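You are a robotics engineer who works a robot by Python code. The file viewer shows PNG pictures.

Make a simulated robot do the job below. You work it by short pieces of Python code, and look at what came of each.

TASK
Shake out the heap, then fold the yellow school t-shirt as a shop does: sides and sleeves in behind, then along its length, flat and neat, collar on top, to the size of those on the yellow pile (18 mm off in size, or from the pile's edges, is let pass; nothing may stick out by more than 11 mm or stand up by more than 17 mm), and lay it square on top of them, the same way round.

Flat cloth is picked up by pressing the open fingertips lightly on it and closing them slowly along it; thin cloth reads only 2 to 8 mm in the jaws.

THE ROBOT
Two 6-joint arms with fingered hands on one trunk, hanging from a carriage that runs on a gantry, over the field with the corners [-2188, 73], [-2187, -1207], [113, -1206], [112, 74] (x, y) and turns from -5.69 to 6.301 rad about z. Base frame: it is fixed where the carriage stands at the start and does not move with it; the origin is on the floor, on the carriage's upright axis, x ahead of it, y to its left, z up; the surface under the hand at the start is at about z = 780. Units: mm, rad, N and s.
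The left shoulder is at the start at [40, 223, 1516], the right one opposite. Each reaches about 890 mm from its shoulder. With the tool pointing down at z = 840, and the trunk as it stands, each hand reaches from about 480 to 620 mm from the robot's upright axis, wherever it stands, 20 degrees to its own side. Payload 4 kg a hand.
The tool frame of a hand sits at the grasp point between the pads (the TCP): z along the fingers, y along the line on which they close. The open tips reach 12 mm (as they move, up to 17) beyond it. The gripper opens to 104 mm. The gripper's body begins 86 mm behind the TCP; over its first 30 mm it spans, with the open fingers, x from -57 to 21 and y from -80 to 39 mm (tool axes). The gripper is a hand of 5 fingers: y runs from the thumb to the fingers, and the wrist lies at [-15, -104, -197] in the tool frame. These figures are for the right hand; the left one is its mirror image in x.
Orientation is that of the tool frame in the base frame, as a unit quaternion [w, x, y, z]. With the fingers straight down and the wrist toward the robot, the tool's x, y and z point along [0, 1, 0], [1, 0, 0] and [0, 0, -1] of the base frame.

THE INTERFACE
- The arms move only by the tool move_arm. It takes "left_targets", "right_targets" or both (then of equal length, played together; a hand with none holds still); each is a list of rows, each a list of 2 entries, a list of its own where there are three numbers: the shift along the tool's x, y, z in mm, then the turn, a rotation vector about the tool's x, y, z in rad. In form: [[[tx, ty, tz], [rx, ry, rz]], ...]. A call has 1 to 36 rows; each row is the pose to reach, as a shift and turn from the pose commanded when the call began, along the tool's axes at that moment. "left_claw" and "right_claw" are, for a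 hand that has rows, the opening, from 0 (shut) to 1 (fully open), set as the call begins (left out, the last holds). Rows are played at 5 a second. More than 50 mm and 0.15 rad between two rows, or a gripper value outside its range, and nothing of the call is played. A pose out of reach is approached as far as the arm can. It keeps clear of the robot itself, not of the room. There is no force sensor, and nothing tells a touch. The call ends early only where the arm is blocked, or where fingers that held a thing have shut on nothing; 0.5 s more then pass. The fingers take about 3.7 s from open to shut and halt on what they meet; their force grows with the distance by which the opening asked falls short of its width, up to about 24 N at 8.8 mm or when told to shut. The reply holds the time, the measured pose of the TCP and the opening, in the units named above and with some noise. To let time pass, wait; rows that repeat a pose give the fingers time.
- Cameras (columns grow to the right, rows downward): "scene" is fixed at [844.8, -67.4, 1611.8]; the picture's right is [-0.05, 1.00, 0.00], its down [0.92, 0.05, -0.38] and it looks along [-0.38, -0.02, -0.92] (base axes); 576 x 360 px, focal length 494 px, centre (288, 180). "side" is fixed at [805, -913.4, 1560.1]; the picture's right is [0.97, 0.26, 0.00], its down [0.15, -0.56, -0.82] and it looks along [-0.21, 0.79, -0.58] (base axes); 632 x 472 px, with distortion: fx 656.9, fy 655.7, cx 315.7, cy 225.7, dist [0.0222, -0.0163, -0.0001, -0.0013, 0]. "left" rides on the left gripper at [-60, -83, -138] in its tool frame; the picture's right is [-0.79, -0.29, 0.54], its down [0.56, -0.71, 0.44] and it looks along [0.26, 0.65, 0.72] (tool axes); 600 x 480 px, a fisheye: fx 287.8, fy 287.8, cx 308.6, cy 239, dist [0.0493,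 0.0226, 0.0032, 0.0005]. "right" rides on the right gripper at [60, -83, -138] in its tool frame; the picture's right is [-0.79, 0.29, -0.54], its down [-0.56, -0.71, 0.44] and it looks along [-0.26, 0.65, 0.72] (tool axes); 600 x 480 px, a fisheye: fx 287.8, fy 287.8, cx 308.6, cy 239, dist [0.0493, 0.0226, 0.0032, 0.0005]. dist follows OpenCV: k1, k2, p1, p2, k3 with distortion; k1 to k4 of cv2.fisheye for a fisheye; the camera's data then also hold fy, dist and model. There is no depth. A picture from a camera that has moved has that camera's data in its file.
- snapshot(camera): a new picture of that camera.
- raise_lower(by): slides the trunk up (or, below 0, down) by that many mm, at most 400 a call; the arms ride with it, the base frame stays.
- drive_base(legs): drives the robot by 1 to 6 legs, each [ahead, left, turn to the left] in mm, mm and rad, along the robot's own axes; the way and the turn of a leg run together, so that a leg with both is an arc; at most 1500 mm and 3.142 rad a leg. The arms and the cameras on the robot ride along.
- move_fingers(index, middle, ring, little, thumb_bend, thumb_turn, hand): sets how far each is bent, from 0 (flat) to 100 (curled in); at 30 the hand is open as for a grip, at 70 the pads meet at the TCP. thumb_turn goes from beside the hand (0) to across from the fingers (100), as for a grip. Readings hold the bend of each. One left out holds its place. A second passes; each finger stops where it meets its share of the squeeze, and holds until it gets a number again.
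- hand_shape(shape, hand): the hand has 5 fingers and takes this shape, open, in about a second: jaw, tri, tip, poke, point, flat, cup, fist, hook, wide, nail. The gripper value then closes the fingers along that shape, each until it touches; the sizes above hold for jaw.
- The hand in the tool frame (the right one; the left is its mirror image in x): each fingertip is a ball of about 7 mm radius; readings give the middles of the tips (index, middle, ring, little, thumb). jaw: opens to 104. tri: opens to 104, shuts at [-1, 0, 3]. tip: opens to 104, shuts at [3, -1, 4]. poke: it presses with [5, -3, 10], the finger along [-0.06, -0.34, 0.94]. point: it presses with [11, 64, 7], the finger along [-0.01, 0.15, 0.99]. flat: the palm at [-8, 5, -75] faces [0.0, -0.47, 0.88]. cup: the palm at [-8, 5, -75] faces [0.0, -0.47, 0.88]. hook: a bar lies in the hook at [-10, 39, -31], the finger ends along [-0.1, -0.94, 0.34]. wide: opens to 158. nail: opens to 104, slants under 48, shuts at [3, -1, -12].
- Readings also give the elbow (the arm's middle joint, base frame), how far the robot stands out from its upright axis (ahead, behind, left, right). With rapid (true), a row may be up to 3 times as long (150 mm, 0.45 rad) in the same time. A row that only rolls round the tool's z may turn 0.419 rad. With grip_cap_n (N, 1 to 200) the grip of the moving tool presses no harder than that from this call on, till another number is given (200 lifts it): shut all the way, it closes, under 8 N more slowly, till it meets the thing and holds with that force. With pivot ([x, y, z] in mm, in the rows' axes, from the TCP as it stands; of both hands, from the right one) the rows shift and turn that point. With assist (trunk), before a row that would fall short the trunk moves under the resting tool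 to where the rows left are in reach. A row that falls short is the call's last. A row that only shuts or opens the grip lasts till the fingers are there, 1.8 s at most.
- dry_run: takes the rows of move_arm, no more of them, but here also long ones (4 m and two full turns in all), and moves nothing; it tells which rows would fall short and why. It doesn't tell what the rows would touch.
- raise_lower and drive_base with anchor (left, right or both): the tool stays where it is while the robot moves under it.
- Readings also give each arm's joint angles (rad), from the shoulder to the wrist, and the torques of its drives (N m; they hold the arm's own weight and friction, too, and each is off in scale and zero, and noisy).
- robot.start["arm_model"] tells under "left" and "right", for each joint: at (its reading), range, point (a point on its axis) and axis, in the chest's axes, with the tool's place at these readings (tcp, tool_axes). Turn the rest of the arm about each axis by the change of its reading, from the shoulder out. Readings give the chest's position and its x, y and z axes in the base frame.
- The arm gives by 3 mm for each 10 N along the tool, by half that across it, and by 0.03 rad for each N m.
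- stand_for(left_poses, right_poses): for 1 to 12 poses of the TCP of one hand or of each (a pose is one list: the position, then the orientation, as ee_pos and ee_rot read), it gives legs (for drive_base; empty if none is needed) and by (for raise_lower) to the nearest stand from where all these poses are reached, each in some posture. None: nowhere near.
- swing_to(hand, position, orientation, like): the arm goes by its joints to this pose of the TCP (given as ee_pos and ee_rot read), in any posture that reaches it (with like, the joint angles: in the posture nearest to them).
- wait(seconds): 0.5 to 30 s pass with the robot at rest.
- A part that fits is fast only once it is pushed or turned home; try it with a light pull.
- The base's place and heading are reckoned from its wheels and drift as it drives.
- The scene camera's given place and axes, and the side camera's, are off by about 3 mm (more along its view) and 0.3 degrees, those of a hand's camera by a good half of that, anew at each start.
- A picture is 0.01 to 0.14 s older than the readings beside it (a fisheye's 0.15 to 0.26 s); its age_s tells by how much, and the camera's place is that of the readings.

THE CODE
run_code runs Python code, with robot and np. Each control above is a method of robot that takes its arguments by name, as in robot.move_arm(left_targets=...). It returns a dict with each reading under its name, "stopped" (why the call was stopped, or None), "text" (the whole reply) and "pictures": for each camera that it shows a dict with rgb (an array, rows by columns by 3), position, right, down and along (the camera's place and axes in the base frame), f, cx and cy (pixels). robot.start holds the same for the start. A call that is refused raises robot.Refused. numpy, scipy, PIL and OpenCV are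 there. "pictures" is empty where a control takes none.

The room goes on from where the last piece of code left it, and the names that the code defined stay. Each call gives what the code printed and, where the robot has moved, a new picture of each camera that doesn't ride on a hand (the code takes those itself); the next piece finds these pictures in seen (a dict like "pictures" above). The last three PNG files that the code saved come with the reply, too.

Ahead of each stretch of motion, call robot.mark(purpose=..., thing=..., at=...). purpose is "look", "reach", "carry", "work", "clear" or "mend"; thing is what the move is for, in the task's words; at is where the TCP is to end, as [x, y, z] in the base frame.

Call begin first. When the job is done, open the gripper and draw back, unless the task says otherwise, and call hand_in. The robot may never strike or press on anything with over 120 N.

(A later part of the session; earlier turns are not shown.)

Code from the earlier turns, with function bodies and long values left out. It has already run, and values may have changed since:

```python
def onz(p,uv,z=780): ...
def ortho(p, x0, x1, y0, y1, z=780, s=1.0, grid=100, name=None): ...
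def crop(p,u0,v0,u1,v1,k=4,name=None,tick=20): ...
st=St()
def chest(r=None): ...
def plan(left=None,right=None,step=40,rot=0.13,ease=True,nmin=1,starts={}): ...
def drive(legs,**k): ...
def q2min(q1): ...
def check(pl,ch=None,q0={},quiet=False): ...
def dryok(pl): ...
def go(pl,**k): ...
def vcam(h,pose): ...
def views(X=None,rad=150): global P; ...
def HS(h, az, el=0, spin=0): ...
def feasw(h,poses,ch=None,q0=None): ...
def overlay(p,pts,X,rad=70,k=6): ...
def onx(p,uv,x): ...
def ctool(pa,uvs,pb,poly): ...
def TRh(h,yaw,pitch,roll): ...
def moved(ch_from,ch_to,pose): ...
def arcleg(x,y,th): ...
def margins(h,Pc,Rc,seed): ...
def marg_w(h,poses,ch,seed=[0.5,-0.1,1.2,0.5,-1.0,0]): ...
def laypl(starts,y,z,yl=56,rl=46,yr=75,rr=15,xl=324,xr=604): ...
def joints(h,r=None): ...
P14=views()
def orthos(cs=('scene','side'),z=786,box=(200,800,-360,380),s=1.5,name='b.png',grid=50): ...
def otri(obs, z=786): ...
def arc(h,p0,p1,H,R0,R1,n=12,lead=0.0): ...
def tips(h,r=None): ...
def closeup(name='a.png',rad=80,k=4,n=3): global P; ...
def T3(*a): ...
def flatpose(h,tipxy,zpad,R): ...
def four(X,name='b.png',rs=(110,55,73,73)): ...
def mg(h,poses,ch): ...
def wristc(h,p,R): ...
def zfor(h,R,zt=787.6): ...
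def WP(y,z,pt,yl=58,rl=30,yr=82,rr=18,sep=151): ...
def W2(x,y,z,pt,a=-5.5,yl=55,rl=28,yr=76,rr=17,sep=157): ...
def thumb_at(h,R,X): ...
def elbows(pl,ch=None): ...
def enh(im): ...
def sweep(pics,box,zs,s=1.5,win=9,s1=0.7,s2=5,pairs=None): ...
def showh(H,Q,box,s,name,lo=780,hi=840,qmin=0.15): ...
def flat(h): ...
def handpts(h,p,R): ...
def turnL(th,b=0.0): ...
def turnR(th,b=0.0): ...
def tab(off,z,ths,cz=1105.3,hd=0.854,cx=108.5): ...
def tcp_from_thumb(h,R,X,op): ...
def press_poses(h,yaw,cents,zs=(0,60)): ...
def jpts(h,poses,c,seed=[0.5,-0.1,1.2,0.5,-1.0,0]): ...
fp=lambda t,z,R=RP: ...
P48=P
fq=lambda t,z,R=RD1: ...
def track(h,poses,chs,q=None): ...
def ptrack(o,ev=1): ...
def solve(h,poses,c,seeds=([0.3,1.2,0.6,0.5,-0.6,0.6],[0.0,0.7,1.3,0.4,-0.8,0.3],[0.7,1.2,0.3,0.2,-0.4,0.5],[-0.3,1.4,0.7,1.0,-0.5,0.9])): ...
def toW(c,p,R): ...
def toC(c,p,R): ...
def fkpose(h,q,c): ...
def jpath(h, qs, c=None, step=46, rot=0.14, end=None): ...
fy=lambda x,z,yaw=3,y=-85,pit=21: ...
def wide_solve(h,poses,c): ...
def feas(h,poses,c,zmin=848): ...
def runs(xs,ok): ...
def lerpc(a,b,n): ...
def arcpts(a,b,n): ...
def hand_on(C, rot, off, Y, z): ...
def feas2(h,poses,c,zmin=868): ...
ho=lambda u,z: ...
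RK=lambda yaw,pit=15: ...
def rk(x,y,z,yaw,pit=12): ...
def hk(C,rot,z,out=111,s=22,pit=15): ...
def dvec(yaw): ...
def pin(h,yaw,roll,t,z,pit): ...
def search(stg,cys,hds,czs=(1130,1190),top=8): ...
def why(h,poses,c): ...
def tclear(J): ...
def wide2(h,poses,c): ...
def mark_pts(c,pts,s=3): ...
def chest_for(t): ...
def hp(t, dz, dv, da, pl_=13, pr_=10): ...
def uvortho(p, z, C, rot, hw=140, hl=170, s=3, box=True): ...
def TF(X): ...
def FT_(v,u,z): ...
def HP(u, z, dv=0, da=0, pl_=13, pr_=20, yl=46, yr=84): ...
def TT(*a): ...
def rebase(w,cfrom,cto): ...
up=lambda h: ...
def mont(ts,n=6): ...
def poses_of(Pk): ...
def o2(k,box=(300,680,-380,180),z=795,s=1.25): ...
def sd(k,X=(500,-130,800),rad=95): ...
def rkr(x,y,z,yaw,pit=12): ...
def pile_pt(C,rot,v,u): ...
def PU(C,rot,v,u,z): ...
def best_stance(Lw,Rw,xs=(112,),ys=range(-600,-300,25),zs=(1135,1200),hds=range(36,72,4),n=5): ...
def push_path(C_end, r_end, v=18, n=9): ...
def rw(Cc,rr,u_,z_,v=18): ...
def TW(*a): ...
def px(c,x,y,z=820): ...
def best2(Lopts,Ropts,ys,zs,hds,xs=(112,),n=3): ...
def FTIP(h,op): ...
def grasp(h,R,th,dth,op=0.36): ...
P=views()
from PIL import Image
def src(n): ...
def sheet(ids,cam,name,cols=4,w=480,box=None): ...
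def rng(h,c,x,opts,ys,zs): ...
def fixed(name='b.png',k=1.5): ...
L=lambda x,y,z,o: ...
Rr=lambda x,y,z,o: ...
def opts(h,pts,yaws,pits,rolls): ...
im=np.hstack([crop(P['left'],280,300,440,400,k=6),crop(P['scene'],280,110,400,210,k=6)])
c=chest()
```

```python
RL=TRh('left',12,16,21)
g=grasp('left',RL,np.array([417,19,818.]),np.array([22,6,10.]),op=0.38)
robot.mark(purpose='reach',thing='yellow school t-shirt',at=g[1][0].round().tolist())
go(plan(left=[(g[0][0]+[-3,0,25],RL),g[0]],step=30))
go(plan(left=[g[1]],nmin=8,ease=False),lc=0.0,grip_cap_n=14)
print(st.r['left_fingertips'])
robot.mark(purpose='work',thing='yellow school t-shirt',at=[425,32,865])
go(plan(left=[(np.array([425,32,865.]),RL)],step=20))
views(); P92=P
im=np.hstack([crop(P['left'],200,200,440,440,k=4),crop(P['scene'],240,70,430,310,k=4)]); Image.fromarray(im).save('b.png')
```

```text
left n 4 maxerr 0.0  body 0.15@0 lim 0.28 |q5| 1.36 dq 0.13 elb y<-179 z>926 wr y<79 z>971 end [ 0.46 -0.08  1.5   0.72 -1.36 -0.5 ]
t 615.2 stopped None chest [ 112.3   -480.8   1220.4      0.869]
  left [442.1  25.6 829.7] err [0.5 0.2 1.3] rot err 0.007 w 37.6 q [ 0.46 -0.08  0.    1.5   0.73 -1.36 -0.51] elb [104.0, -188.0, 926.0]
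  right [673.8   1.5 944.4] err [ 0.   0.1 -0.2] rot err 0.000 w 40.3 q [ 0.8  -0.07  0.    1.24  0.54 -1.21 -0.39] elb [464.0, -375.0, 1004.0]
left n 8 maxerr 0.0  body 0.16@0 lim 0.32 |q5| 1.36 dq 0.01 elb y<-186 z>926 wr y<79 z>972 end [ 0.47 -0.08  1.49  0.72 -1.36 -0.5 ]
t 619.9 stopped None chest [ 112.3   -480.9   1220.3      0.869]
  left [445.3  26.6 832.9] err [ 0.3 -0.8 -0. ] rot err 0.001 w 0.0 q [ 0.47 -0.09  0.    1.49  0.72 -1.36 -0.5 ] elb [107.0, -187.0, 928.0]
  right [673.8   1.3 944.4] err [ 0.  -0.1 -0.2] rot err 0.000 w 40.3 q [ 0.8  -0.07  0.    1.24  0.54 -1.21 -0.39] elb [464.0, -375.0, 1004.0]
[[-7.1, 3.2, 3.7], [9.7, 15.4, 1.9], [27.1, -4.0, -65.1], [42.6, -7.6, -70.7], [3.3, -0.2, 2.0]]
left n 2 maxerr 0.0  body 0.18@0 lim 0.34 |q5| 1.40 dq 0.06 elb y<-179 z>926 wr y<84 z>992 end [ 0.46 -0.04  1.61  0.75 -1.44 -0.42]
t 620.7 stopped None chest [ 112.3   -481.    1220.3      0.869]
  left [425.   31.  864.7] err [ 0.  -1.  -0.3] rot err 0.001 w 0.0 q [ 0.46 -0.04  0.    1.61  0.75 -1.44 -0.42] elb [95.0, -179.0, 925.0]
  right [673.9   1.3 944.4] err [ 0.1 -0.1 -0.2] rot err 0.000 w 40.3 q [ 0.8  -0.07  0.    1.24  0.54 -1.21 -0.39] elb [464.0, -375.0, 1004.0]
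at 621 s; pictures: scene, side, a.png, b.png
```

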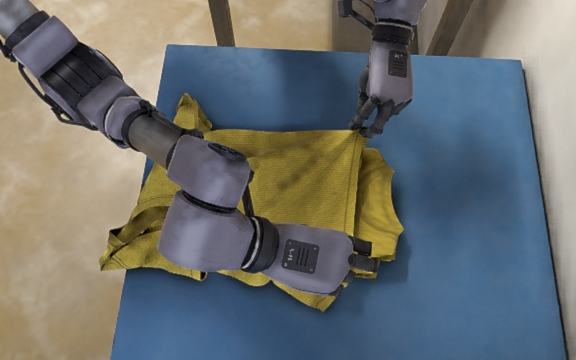

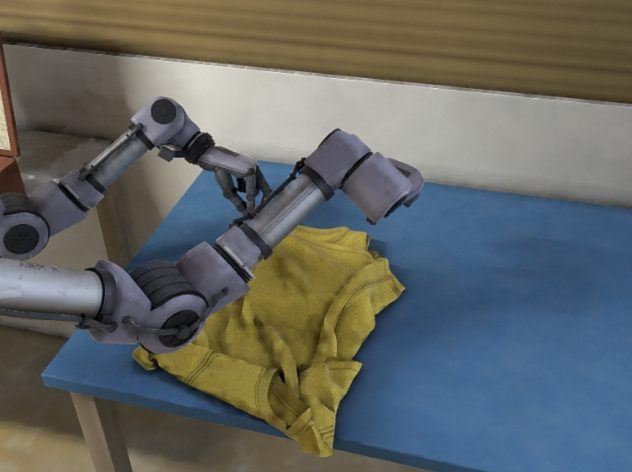

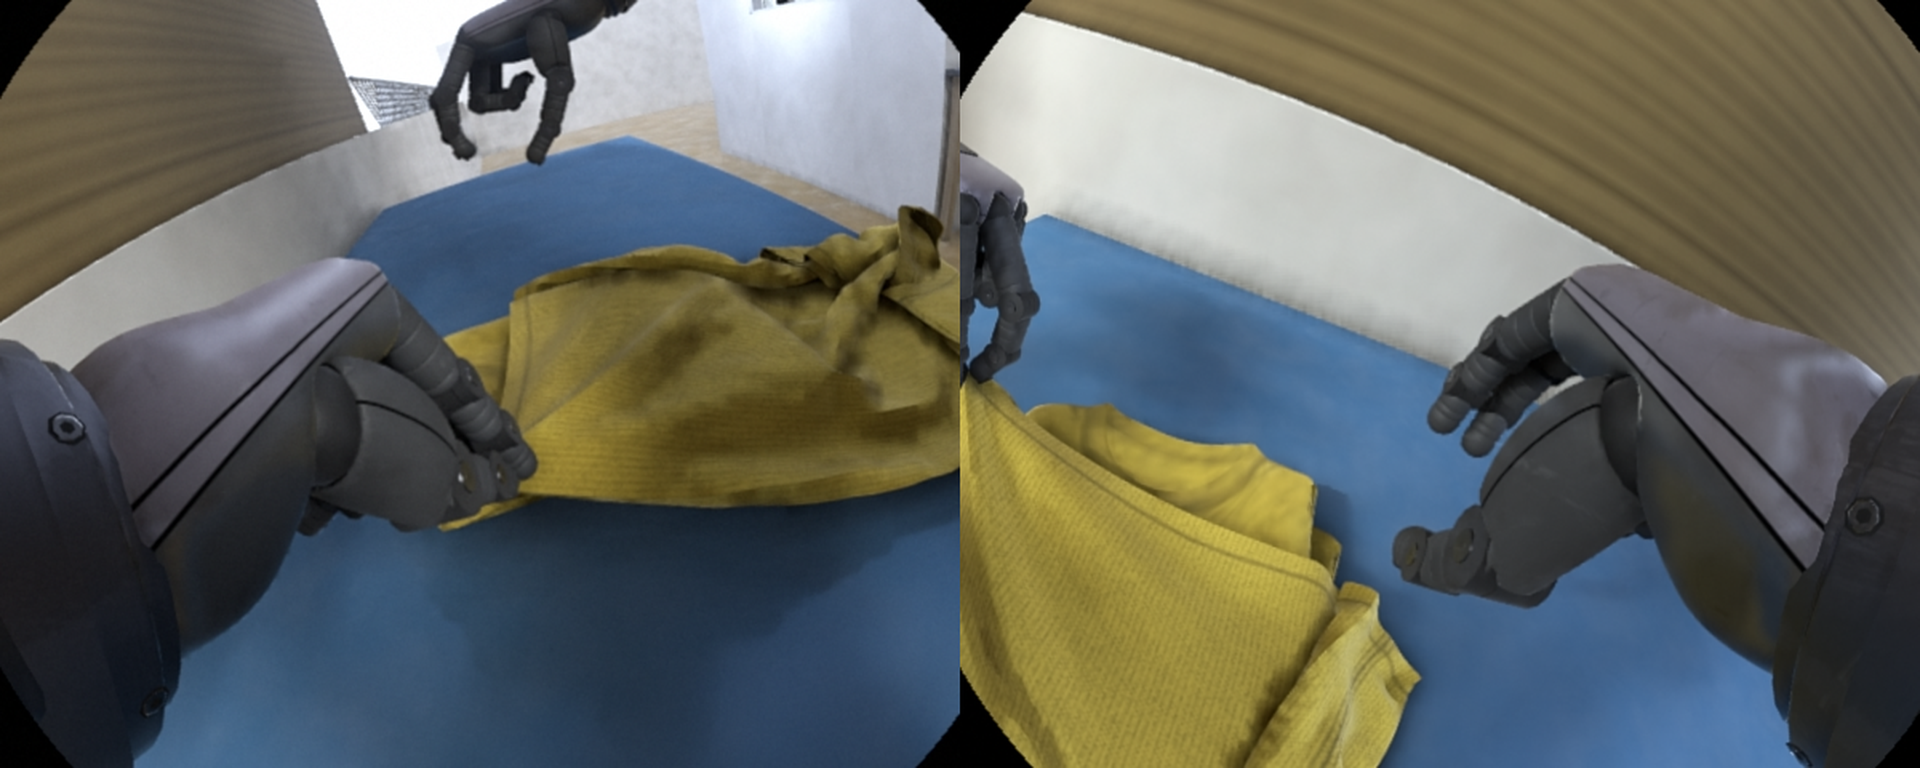

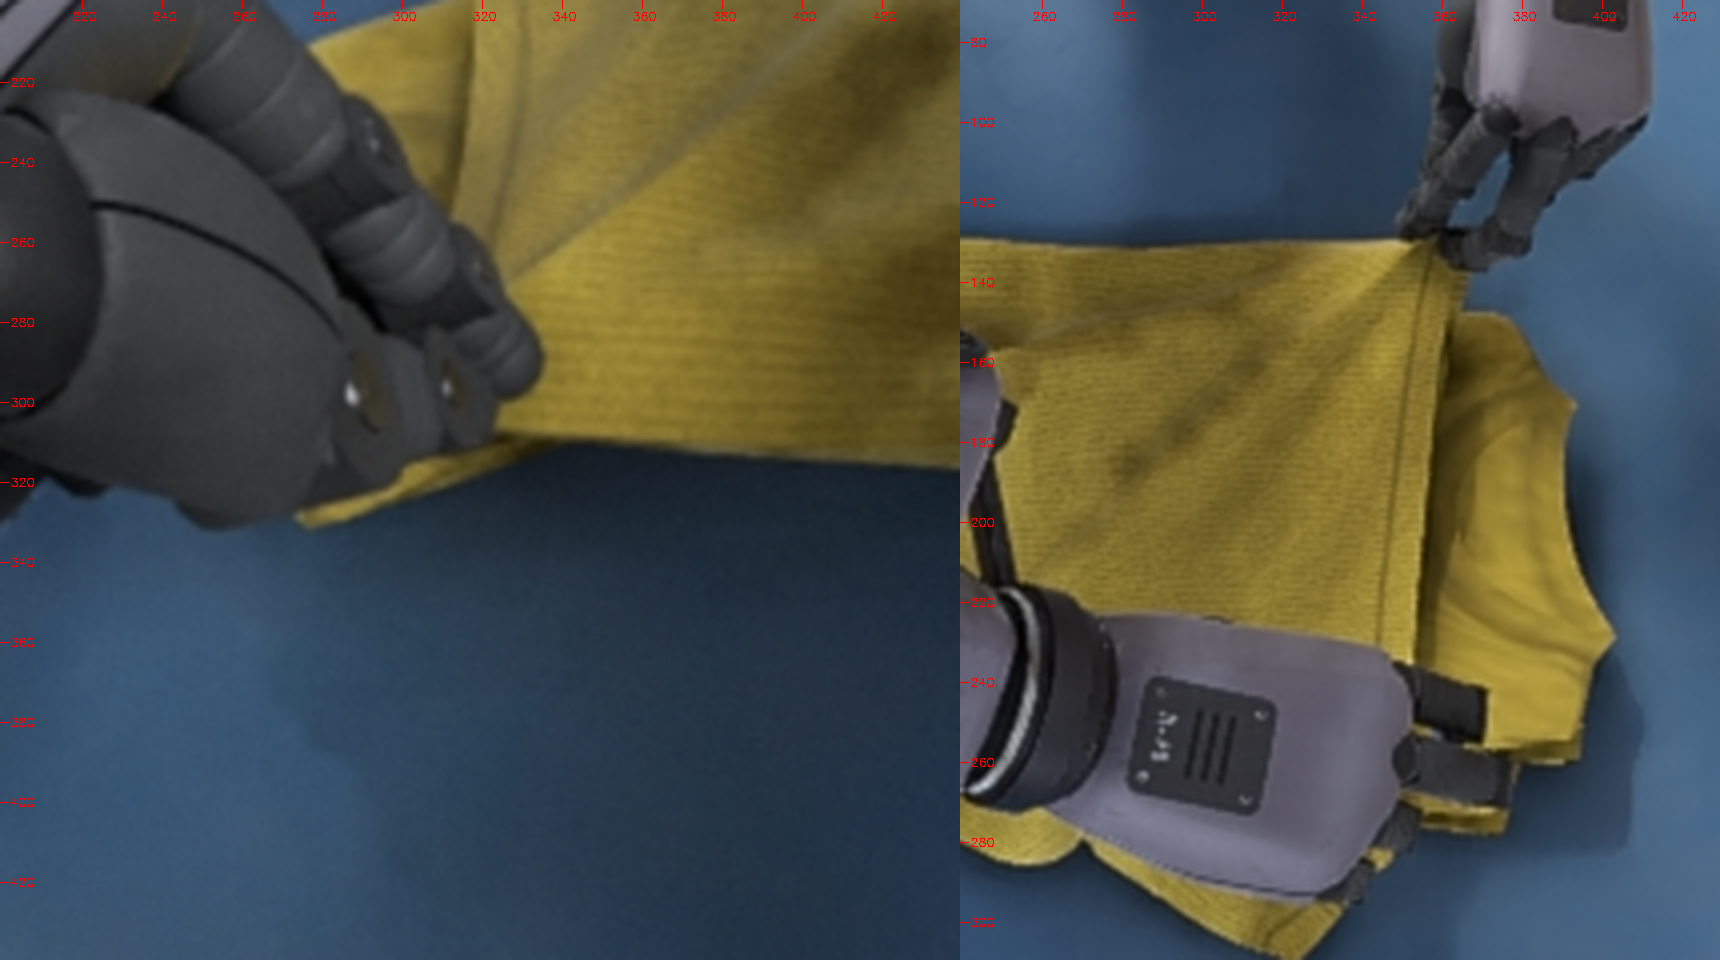

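```python
print(st.r['left_fingertips'],st.r['left_bend'])
robot.mark(purpose='work',thing='yellow school t-shirt',at=[325,45,865])
go(plan(left=[(np.array([325,45,865.]),RL)],step=20))
print(st.r['left_fingertips'],st.r['left_bend'])
views(); P93=P
im=np.hstack([crop(P['right'],0,230,300,480,k=3),crop(P['scene'],180,60,430,310,k=3)]); Image.fromarray(im).save('b.png')
```

```text
[[-5.8, 2.4, 4.1], [9.7, 15.4, 1.9], [27.1, -4.0, -65.1], [42.6, -7.6, -70.7], [3.9, 0.1, 2.4]] [70.0, 66.0, 100.0, 100.0, 70.0, 100.0]
left n 7 maxerr 0.0  body 0.22@0 lim 0.38 |q5| 1.44 dq 0.05 elb y<-157 z>909 wr y<97 z>1008 end [ 0.3   0.23  1.82  1.01 -1.44 -0.35]
t 622.8 stopped None chest [ 112.4   -481.    1220.3      0.869]
  left [325.3  43.8 864.9] err [ 0.3 -1.2 -0.1] rot err 0.004 w 0.0 q [ 0.3   0.23  0.    1.83  1.01 -1.44 -0.35] elb [-11.0, -158.0, 909.0]
  right [674.1   1.2 944.4] err [ 0.3 -0.2 -0.2] rot err 0.000 w 40.3 q [ 0.8  -0.07  0.    1.24  0.54 -1.21 -0.39] elb [464.0, -375.0, 1004.0]
[[-5.8, 2.4, 4.1], [9.7, 15.4, 1.9], [27.1, -4.0, -65.1], [42.6, -7.6, -70.7], [3.9, 0.1, 2.4]] [70.0, 66.0, 100.0, 100.0, 70.0, 100.0]
at 623 s; pictures: scene, side, a.png, b.png
```

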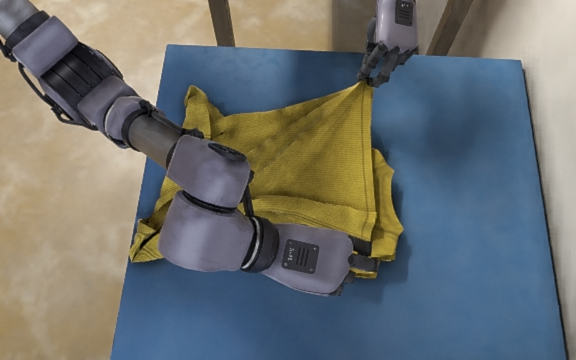

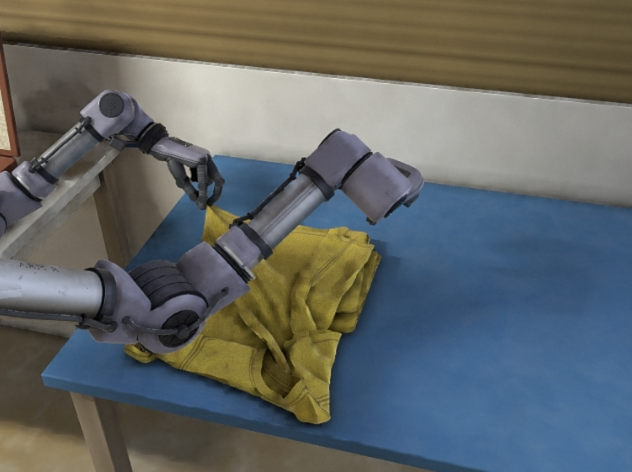

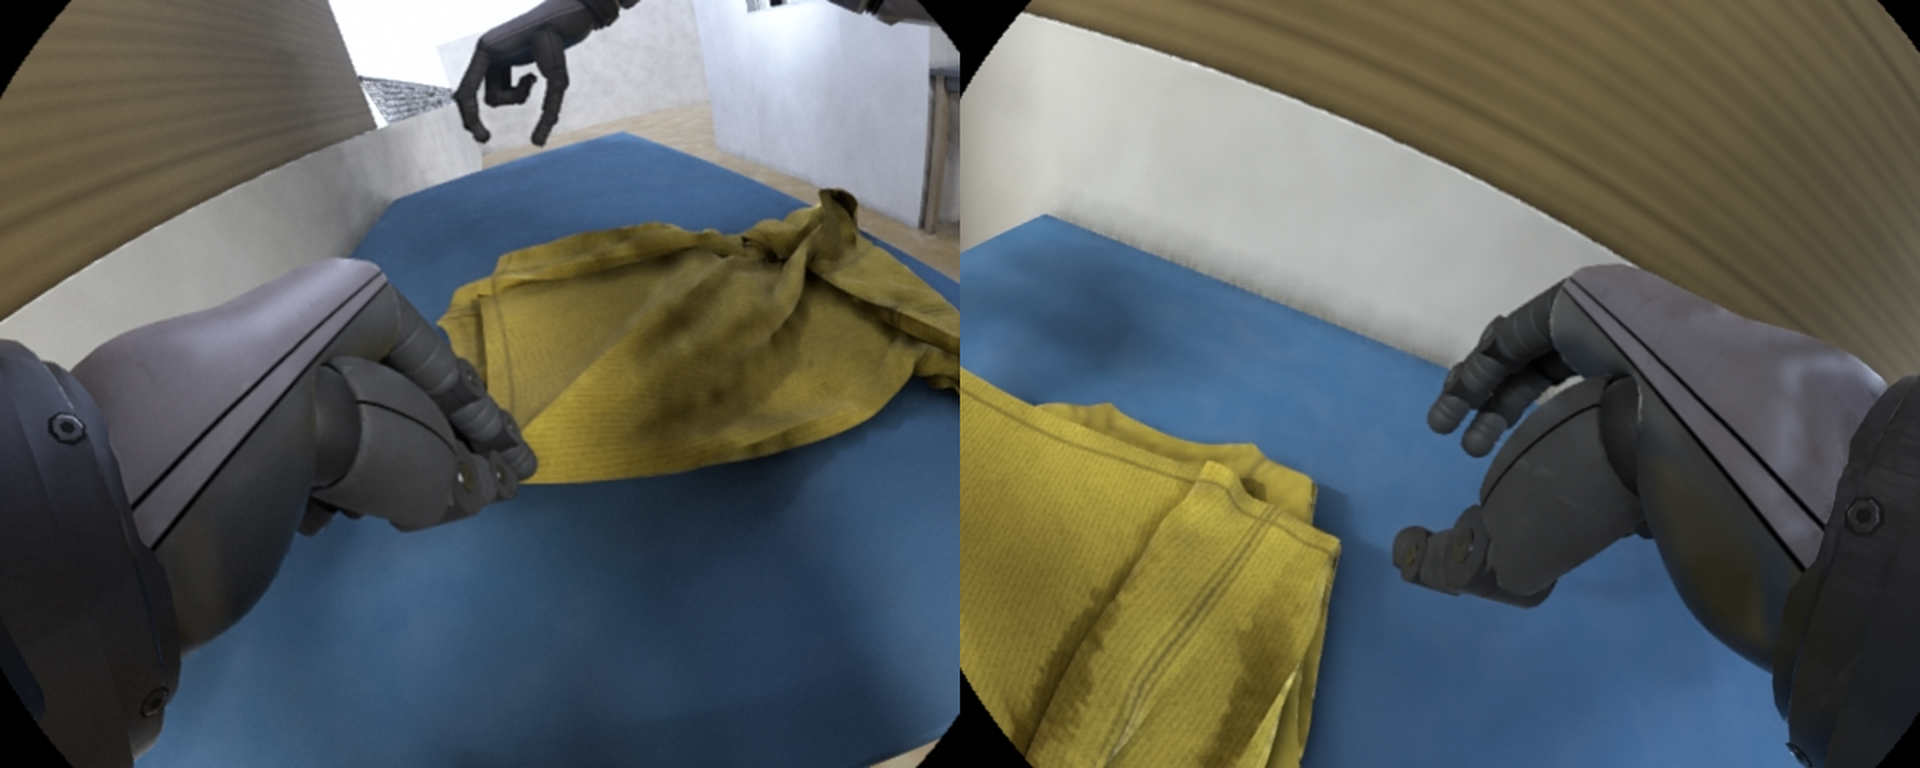

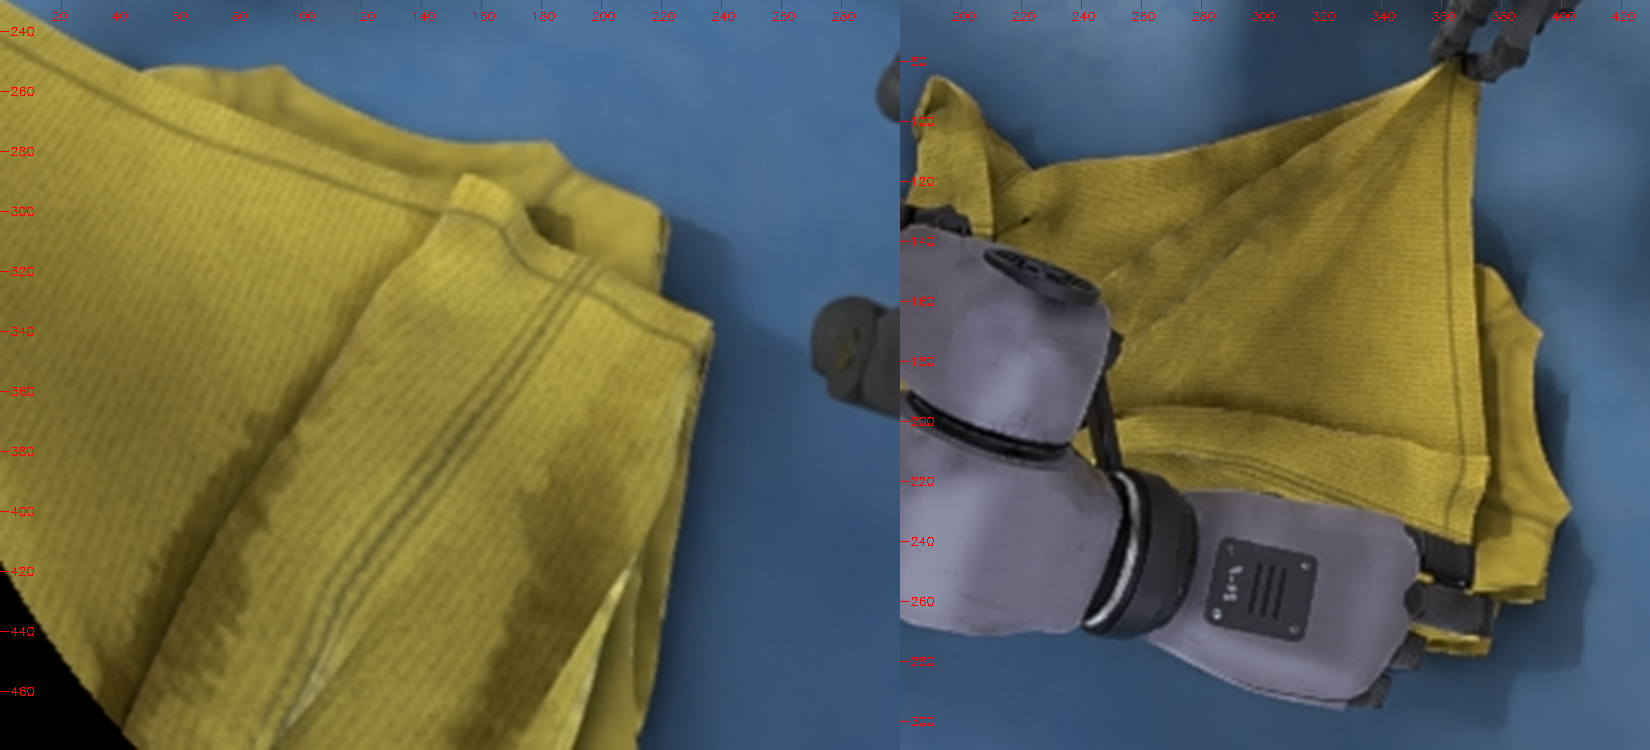

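```python
im=np.hstack([crop(P['side'],300,205,400,305,k=9),crop(P['left'],260,130,360,230,k=9)]); Image.fromarray(im).save('a.png')
im=np.hstack([crop(P['scene'],330,180,420,280,k=9),crop(P['right'],140,270,250,370,k=9)]); Image.fromarray(im).save('b.png')
print(TW(('right',153,289),('scene',375,212)))
for uv in [(153,289),(195,316),(236,337)]: print(uv,[onz(P['right'],np.array(uv),z).round() for z in (825,835,845)])
print(np.array(P14['scene']['rgb']).shape)
Image.fromarray(ortho(P14['scene'],230,720,-330,300,z=790,s=2,grid=50)).save('c.png')
```

```text
(array([572.5,  63.8, 833.6]), array([1.1, 1.1]))
(153, 289) [array([570.,  71., 825.]), array([572.,  63., 835.]), array([574.,  55., 845.])]
(195, 316) [array([618.,  57., 825.]), array([618.,  49., 835.]), array([618.,  42., 845.])]
(236, 337) [array([661.,  47., 825.]), array([659.,  40., 835.]), array([657.,  33., 845.])]
(360, 576, 3)
at 623 s; pictures: a.png, b.png, c.png
```

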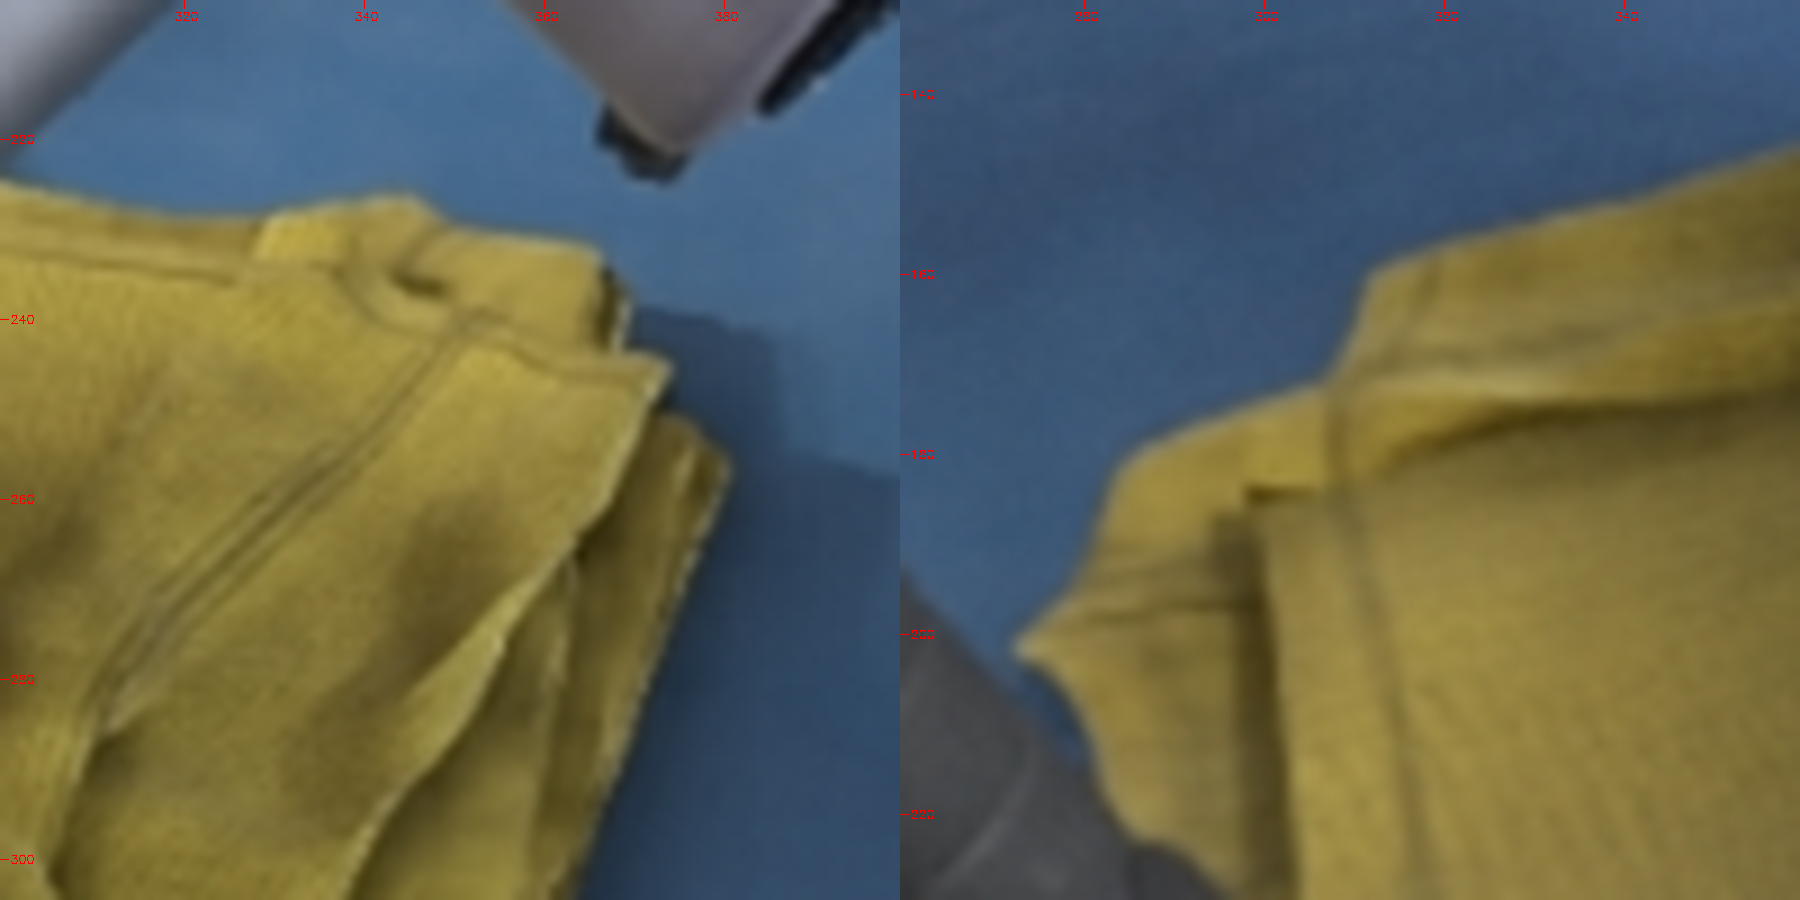

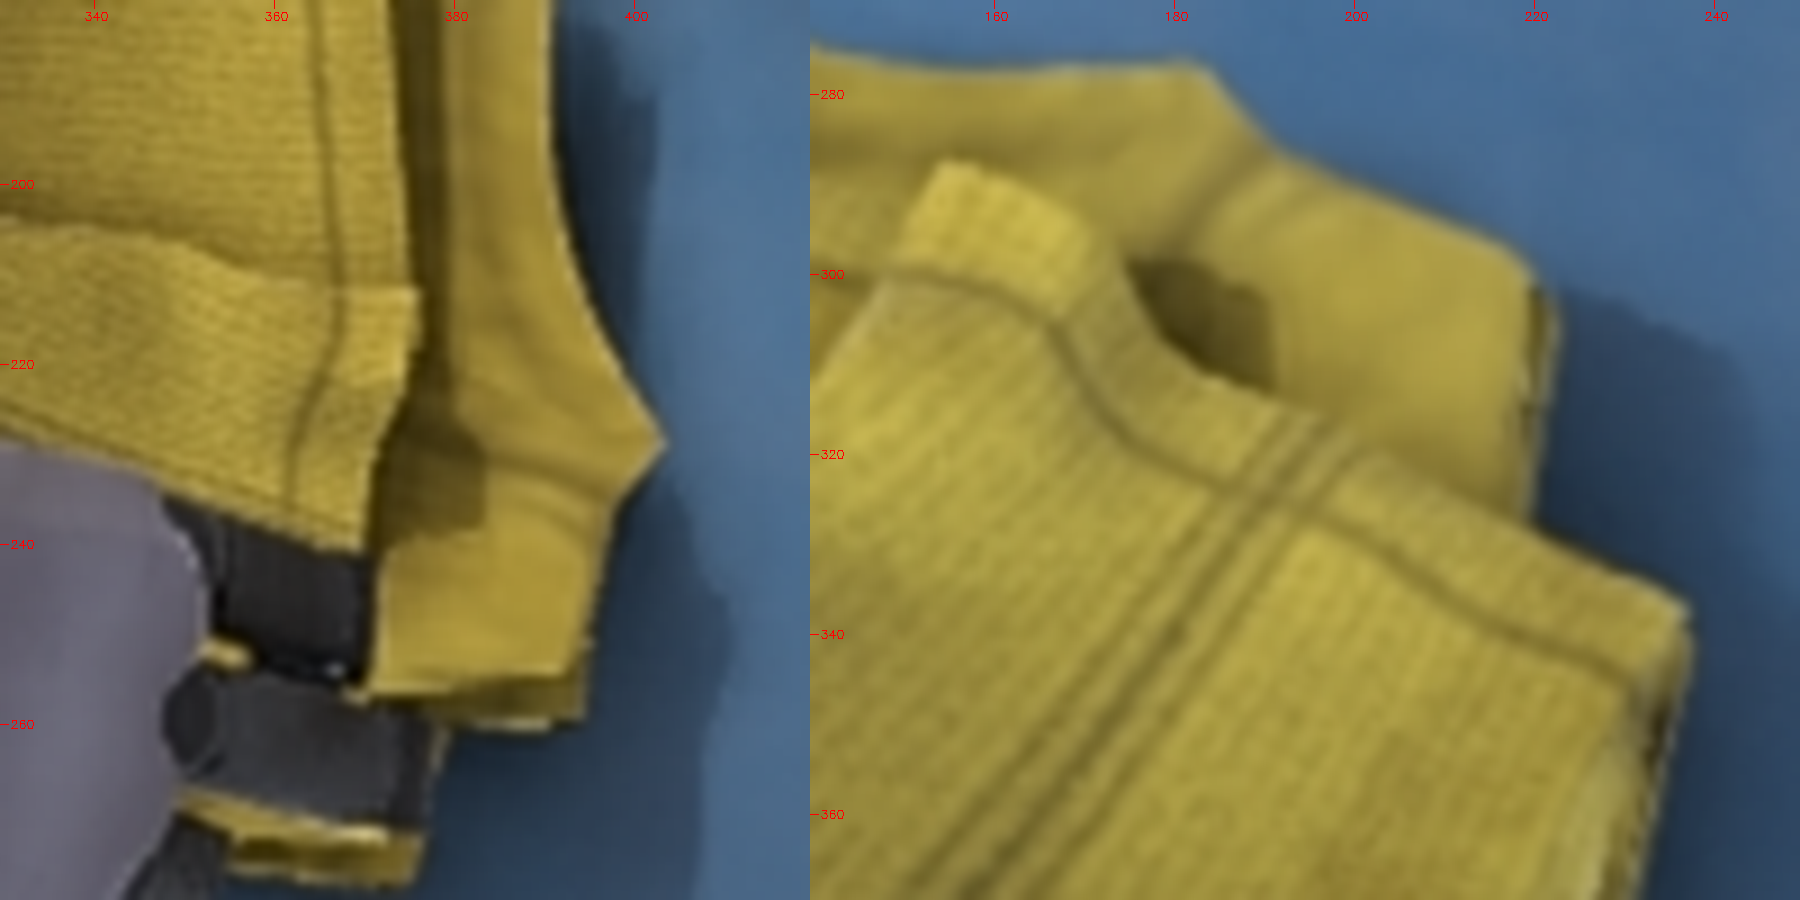

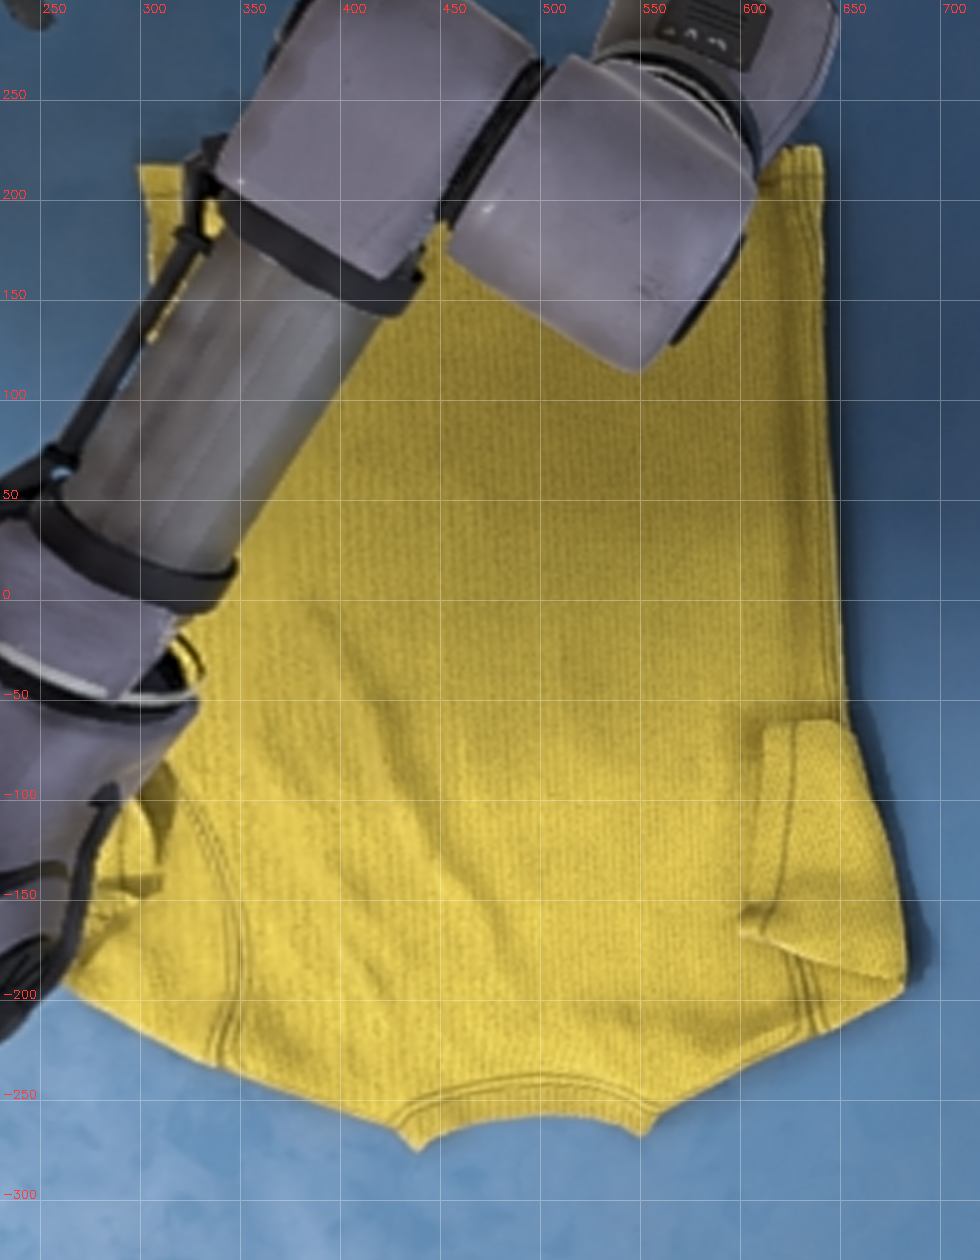

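```python
print(st.r['time_s'], st.r['left_ee_pos'], st.r['right_ee_pos'], chest())
c=chest()
for o in [(70,0,0),(70,0,10),(70,5,10),(75,3,5),(80,3,5),(80,0,10),(85,3,0),(65,3,15),(60,3,20),(50,3,25)]:
    R=TRh('right',*o)
    print(o,feas2('right',[(np.array(q,float),R) for q in [(613,25,836),(660,35,880),(700,40,880)]],c)[0].round(2))
# the packet I made earlier, for reference
Image.fromarray(np.hstack([ortho(P48['scene'],340,660,-220,120,z=805,s=2.8,grid=50),ortho(P48['side'],340,660,-220,120,z=805,s=2.8,grid=50)])).save('a.png')
```

```text
622.8 [325.3, 43.8, 864.9] [674.1, 1.2, 944.4] (112.4, -481.0, 1220.3, 0.8687214344751548)
(70, 0, 0) [ 0.08  0.15 -1.  ]
(70, 0, 10) [ 0.14  0.21 -1.  ]
(70, 5, 10) [0.14 0.21 0.04]
(75, 3, 5) [ 0.13  0.2  -1.  ]
(80, 3, 5) [ 0.15  0.22 -1.  ]
(80, 0, 10) [ 0.18  0.06 -1.  ]
(85, 3, 0) [ 0.14  0.2  -1.  ]
(65, 3, 15) [ 0.16  0.22 -1.  ]
(60, 3, 20) [0.17 0.24 0.05]
(50, 3, 25) [0.15 0.22 0.28]
at 623 s; pictures: a.png
```

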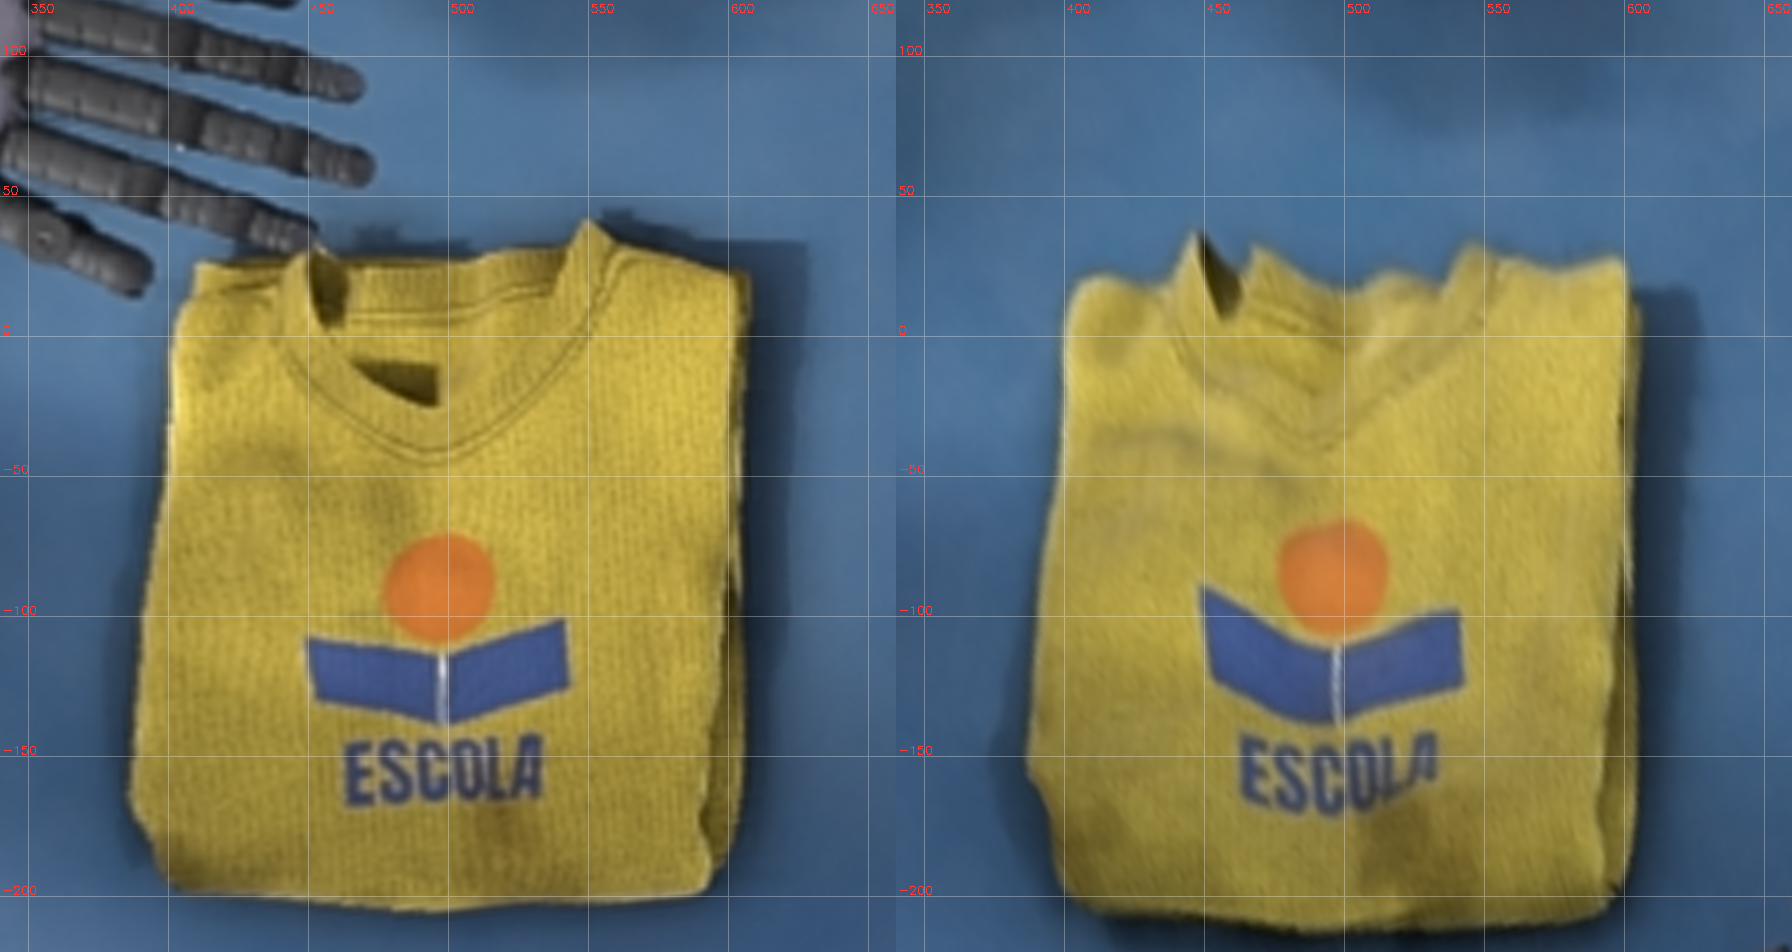

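```python
print([onz(P['right'],np.array(uv),834).round() for uv in [(195,316),(178,340),(160,360),(140,390)]])
RR=TRh('right',66,3,9)
g0=(np.array([610,29,839.]),RR)
print((FTIP('right',0.3)@RR.T+g0[0]).round(), feas2('right',[g0],chest())[0])
robot.mark(purpose='reach',thing='yellow school t-shirt',at=[610,29,839])
go(plan(right=[(np.array([618,26,885.]),TRh('right',69,7,10)),g0],step=25,nmin=6),rc=0.3)
go(plan(right=[g0],nmin=7,ease=False),rc=0.0)
print(st.r['right_fingertips'],st.r['right_bend'])
robot.mark(purpose='work',thing='yellow school t-shirt',at=[635,33,880])
go(plan(right=[(np.array([635,33,880.]),RR)],step=20))
views(); P94=P
im=np.hstack([crop(P['right'],130,200,400,470,k=3),crop(P['left'],230,90,410,270,k=5)[:810]]); Image.fromarray(im).save('b.png')
```

```text
[array([618.,  50., 834.]), array([610.,  20., 834.]), array([601.,  -4., 834.]), array([594., -33., 834.])]
[[611.  53. 837.]
 [628.  46. 835.]
 [600.   8. 835.]] [0.113]
right n 7 maxerr 0.0  body 0.08@6 lim 0.11 |q5| 1.08 dq 0.11 elb y<-335 z>1001 wr y<-94 z>1026 end [ 0.8  -0.29  0.94  0.02 -1.08 -0.1 ]
t 624.8 stopped None chest [ 112.4   -481.    1220.3      0.869]
  left [325.4  43.7 864.9] err [ 0.4 -1.3 -0.1] rot err 0.004 w 0.0 q [ 0.3   0.23  0.    1.82  1.01 -1.44 -0.35] elb [-10.0, -158.0, 909.0]
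  right [610.3  28.6 838.8] err [ 0.3 -0.4 -0.2] rot err 0.004 w 29.6 q [ 0.8  -0.29  0.    0.94  0.03 -1.08 -0.1 ] elb [401.0, -335.0, 1012.0]
right n 7 maxerr 0.0  body 0.08@3 lim 0.11 |q5| 1.08 dq 0.00 elb y<-335 z>1012 wr y<-94 z>1026 end [ 0.8  -0.29  0.94  0.02 -1.08 -0.1 ]
t 627.5 stopped None chest [ 112.4   -481.    1220.3      0.869]
  left [325.3  43.9 864.9] err [ 0.3 -1.1 -0.1] rot err 0.004 w 0.0 q [ 0.3   0.23  0.    1.82  1.01 -1.44 -0.35] elb [-10.0, -158.0, 909.0]
  right [610.   28.6 838.9] err [ 0.  -0.4 -0.1] rot err 0.004 w 0.0 q [ 0.8  -0.29  0.    0.94  0.02 -1.08 -0.1 ] elb [400.0, -335.0, 1011.0]
[[4.7, 1.0, 3.2], [-9.7, -0.8, 3.8], [-26.7, -5.1, -65.0], [-41.0, -9.4, -69.2], [-0.9, -5.6, 3.5]] [70.0, 72.0, 100.0, 100.0, 70.0, 100.0]
right n 4 maxerr 0.0  body 0.09@0 lim 0.12 |q5| 1.09 dq 0.03 elb y<-327 z>1015 wr y<-90 z>1033 end [ 0.89 -0.25  0.92  0.06 -1.14 -0.1 ]
t 628.8 stopped None chest [ 112.4   -481.    1220.3      0.869]
  left [325.3  43.9 864.8] err [ 0.3 -1.1 -0.2] rot err 0.004 w 0.0 q [ 0.3   0.23  0.    1.82  1.01 -1.44 -0.35] elb [-10.0, -158.0, 909.0]
  right [635.2  32.7 879.9] err [ 0.2 -0.3 -0.1] rot err 0.004 w 0.0 q [ 0.89 -0.25  0.    0.92  0.07 -1.14 -0.1 ] elb [422.0, -327.0, 1034.0]
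at 629 s; pictures: scene, side, a.png, b.png
```

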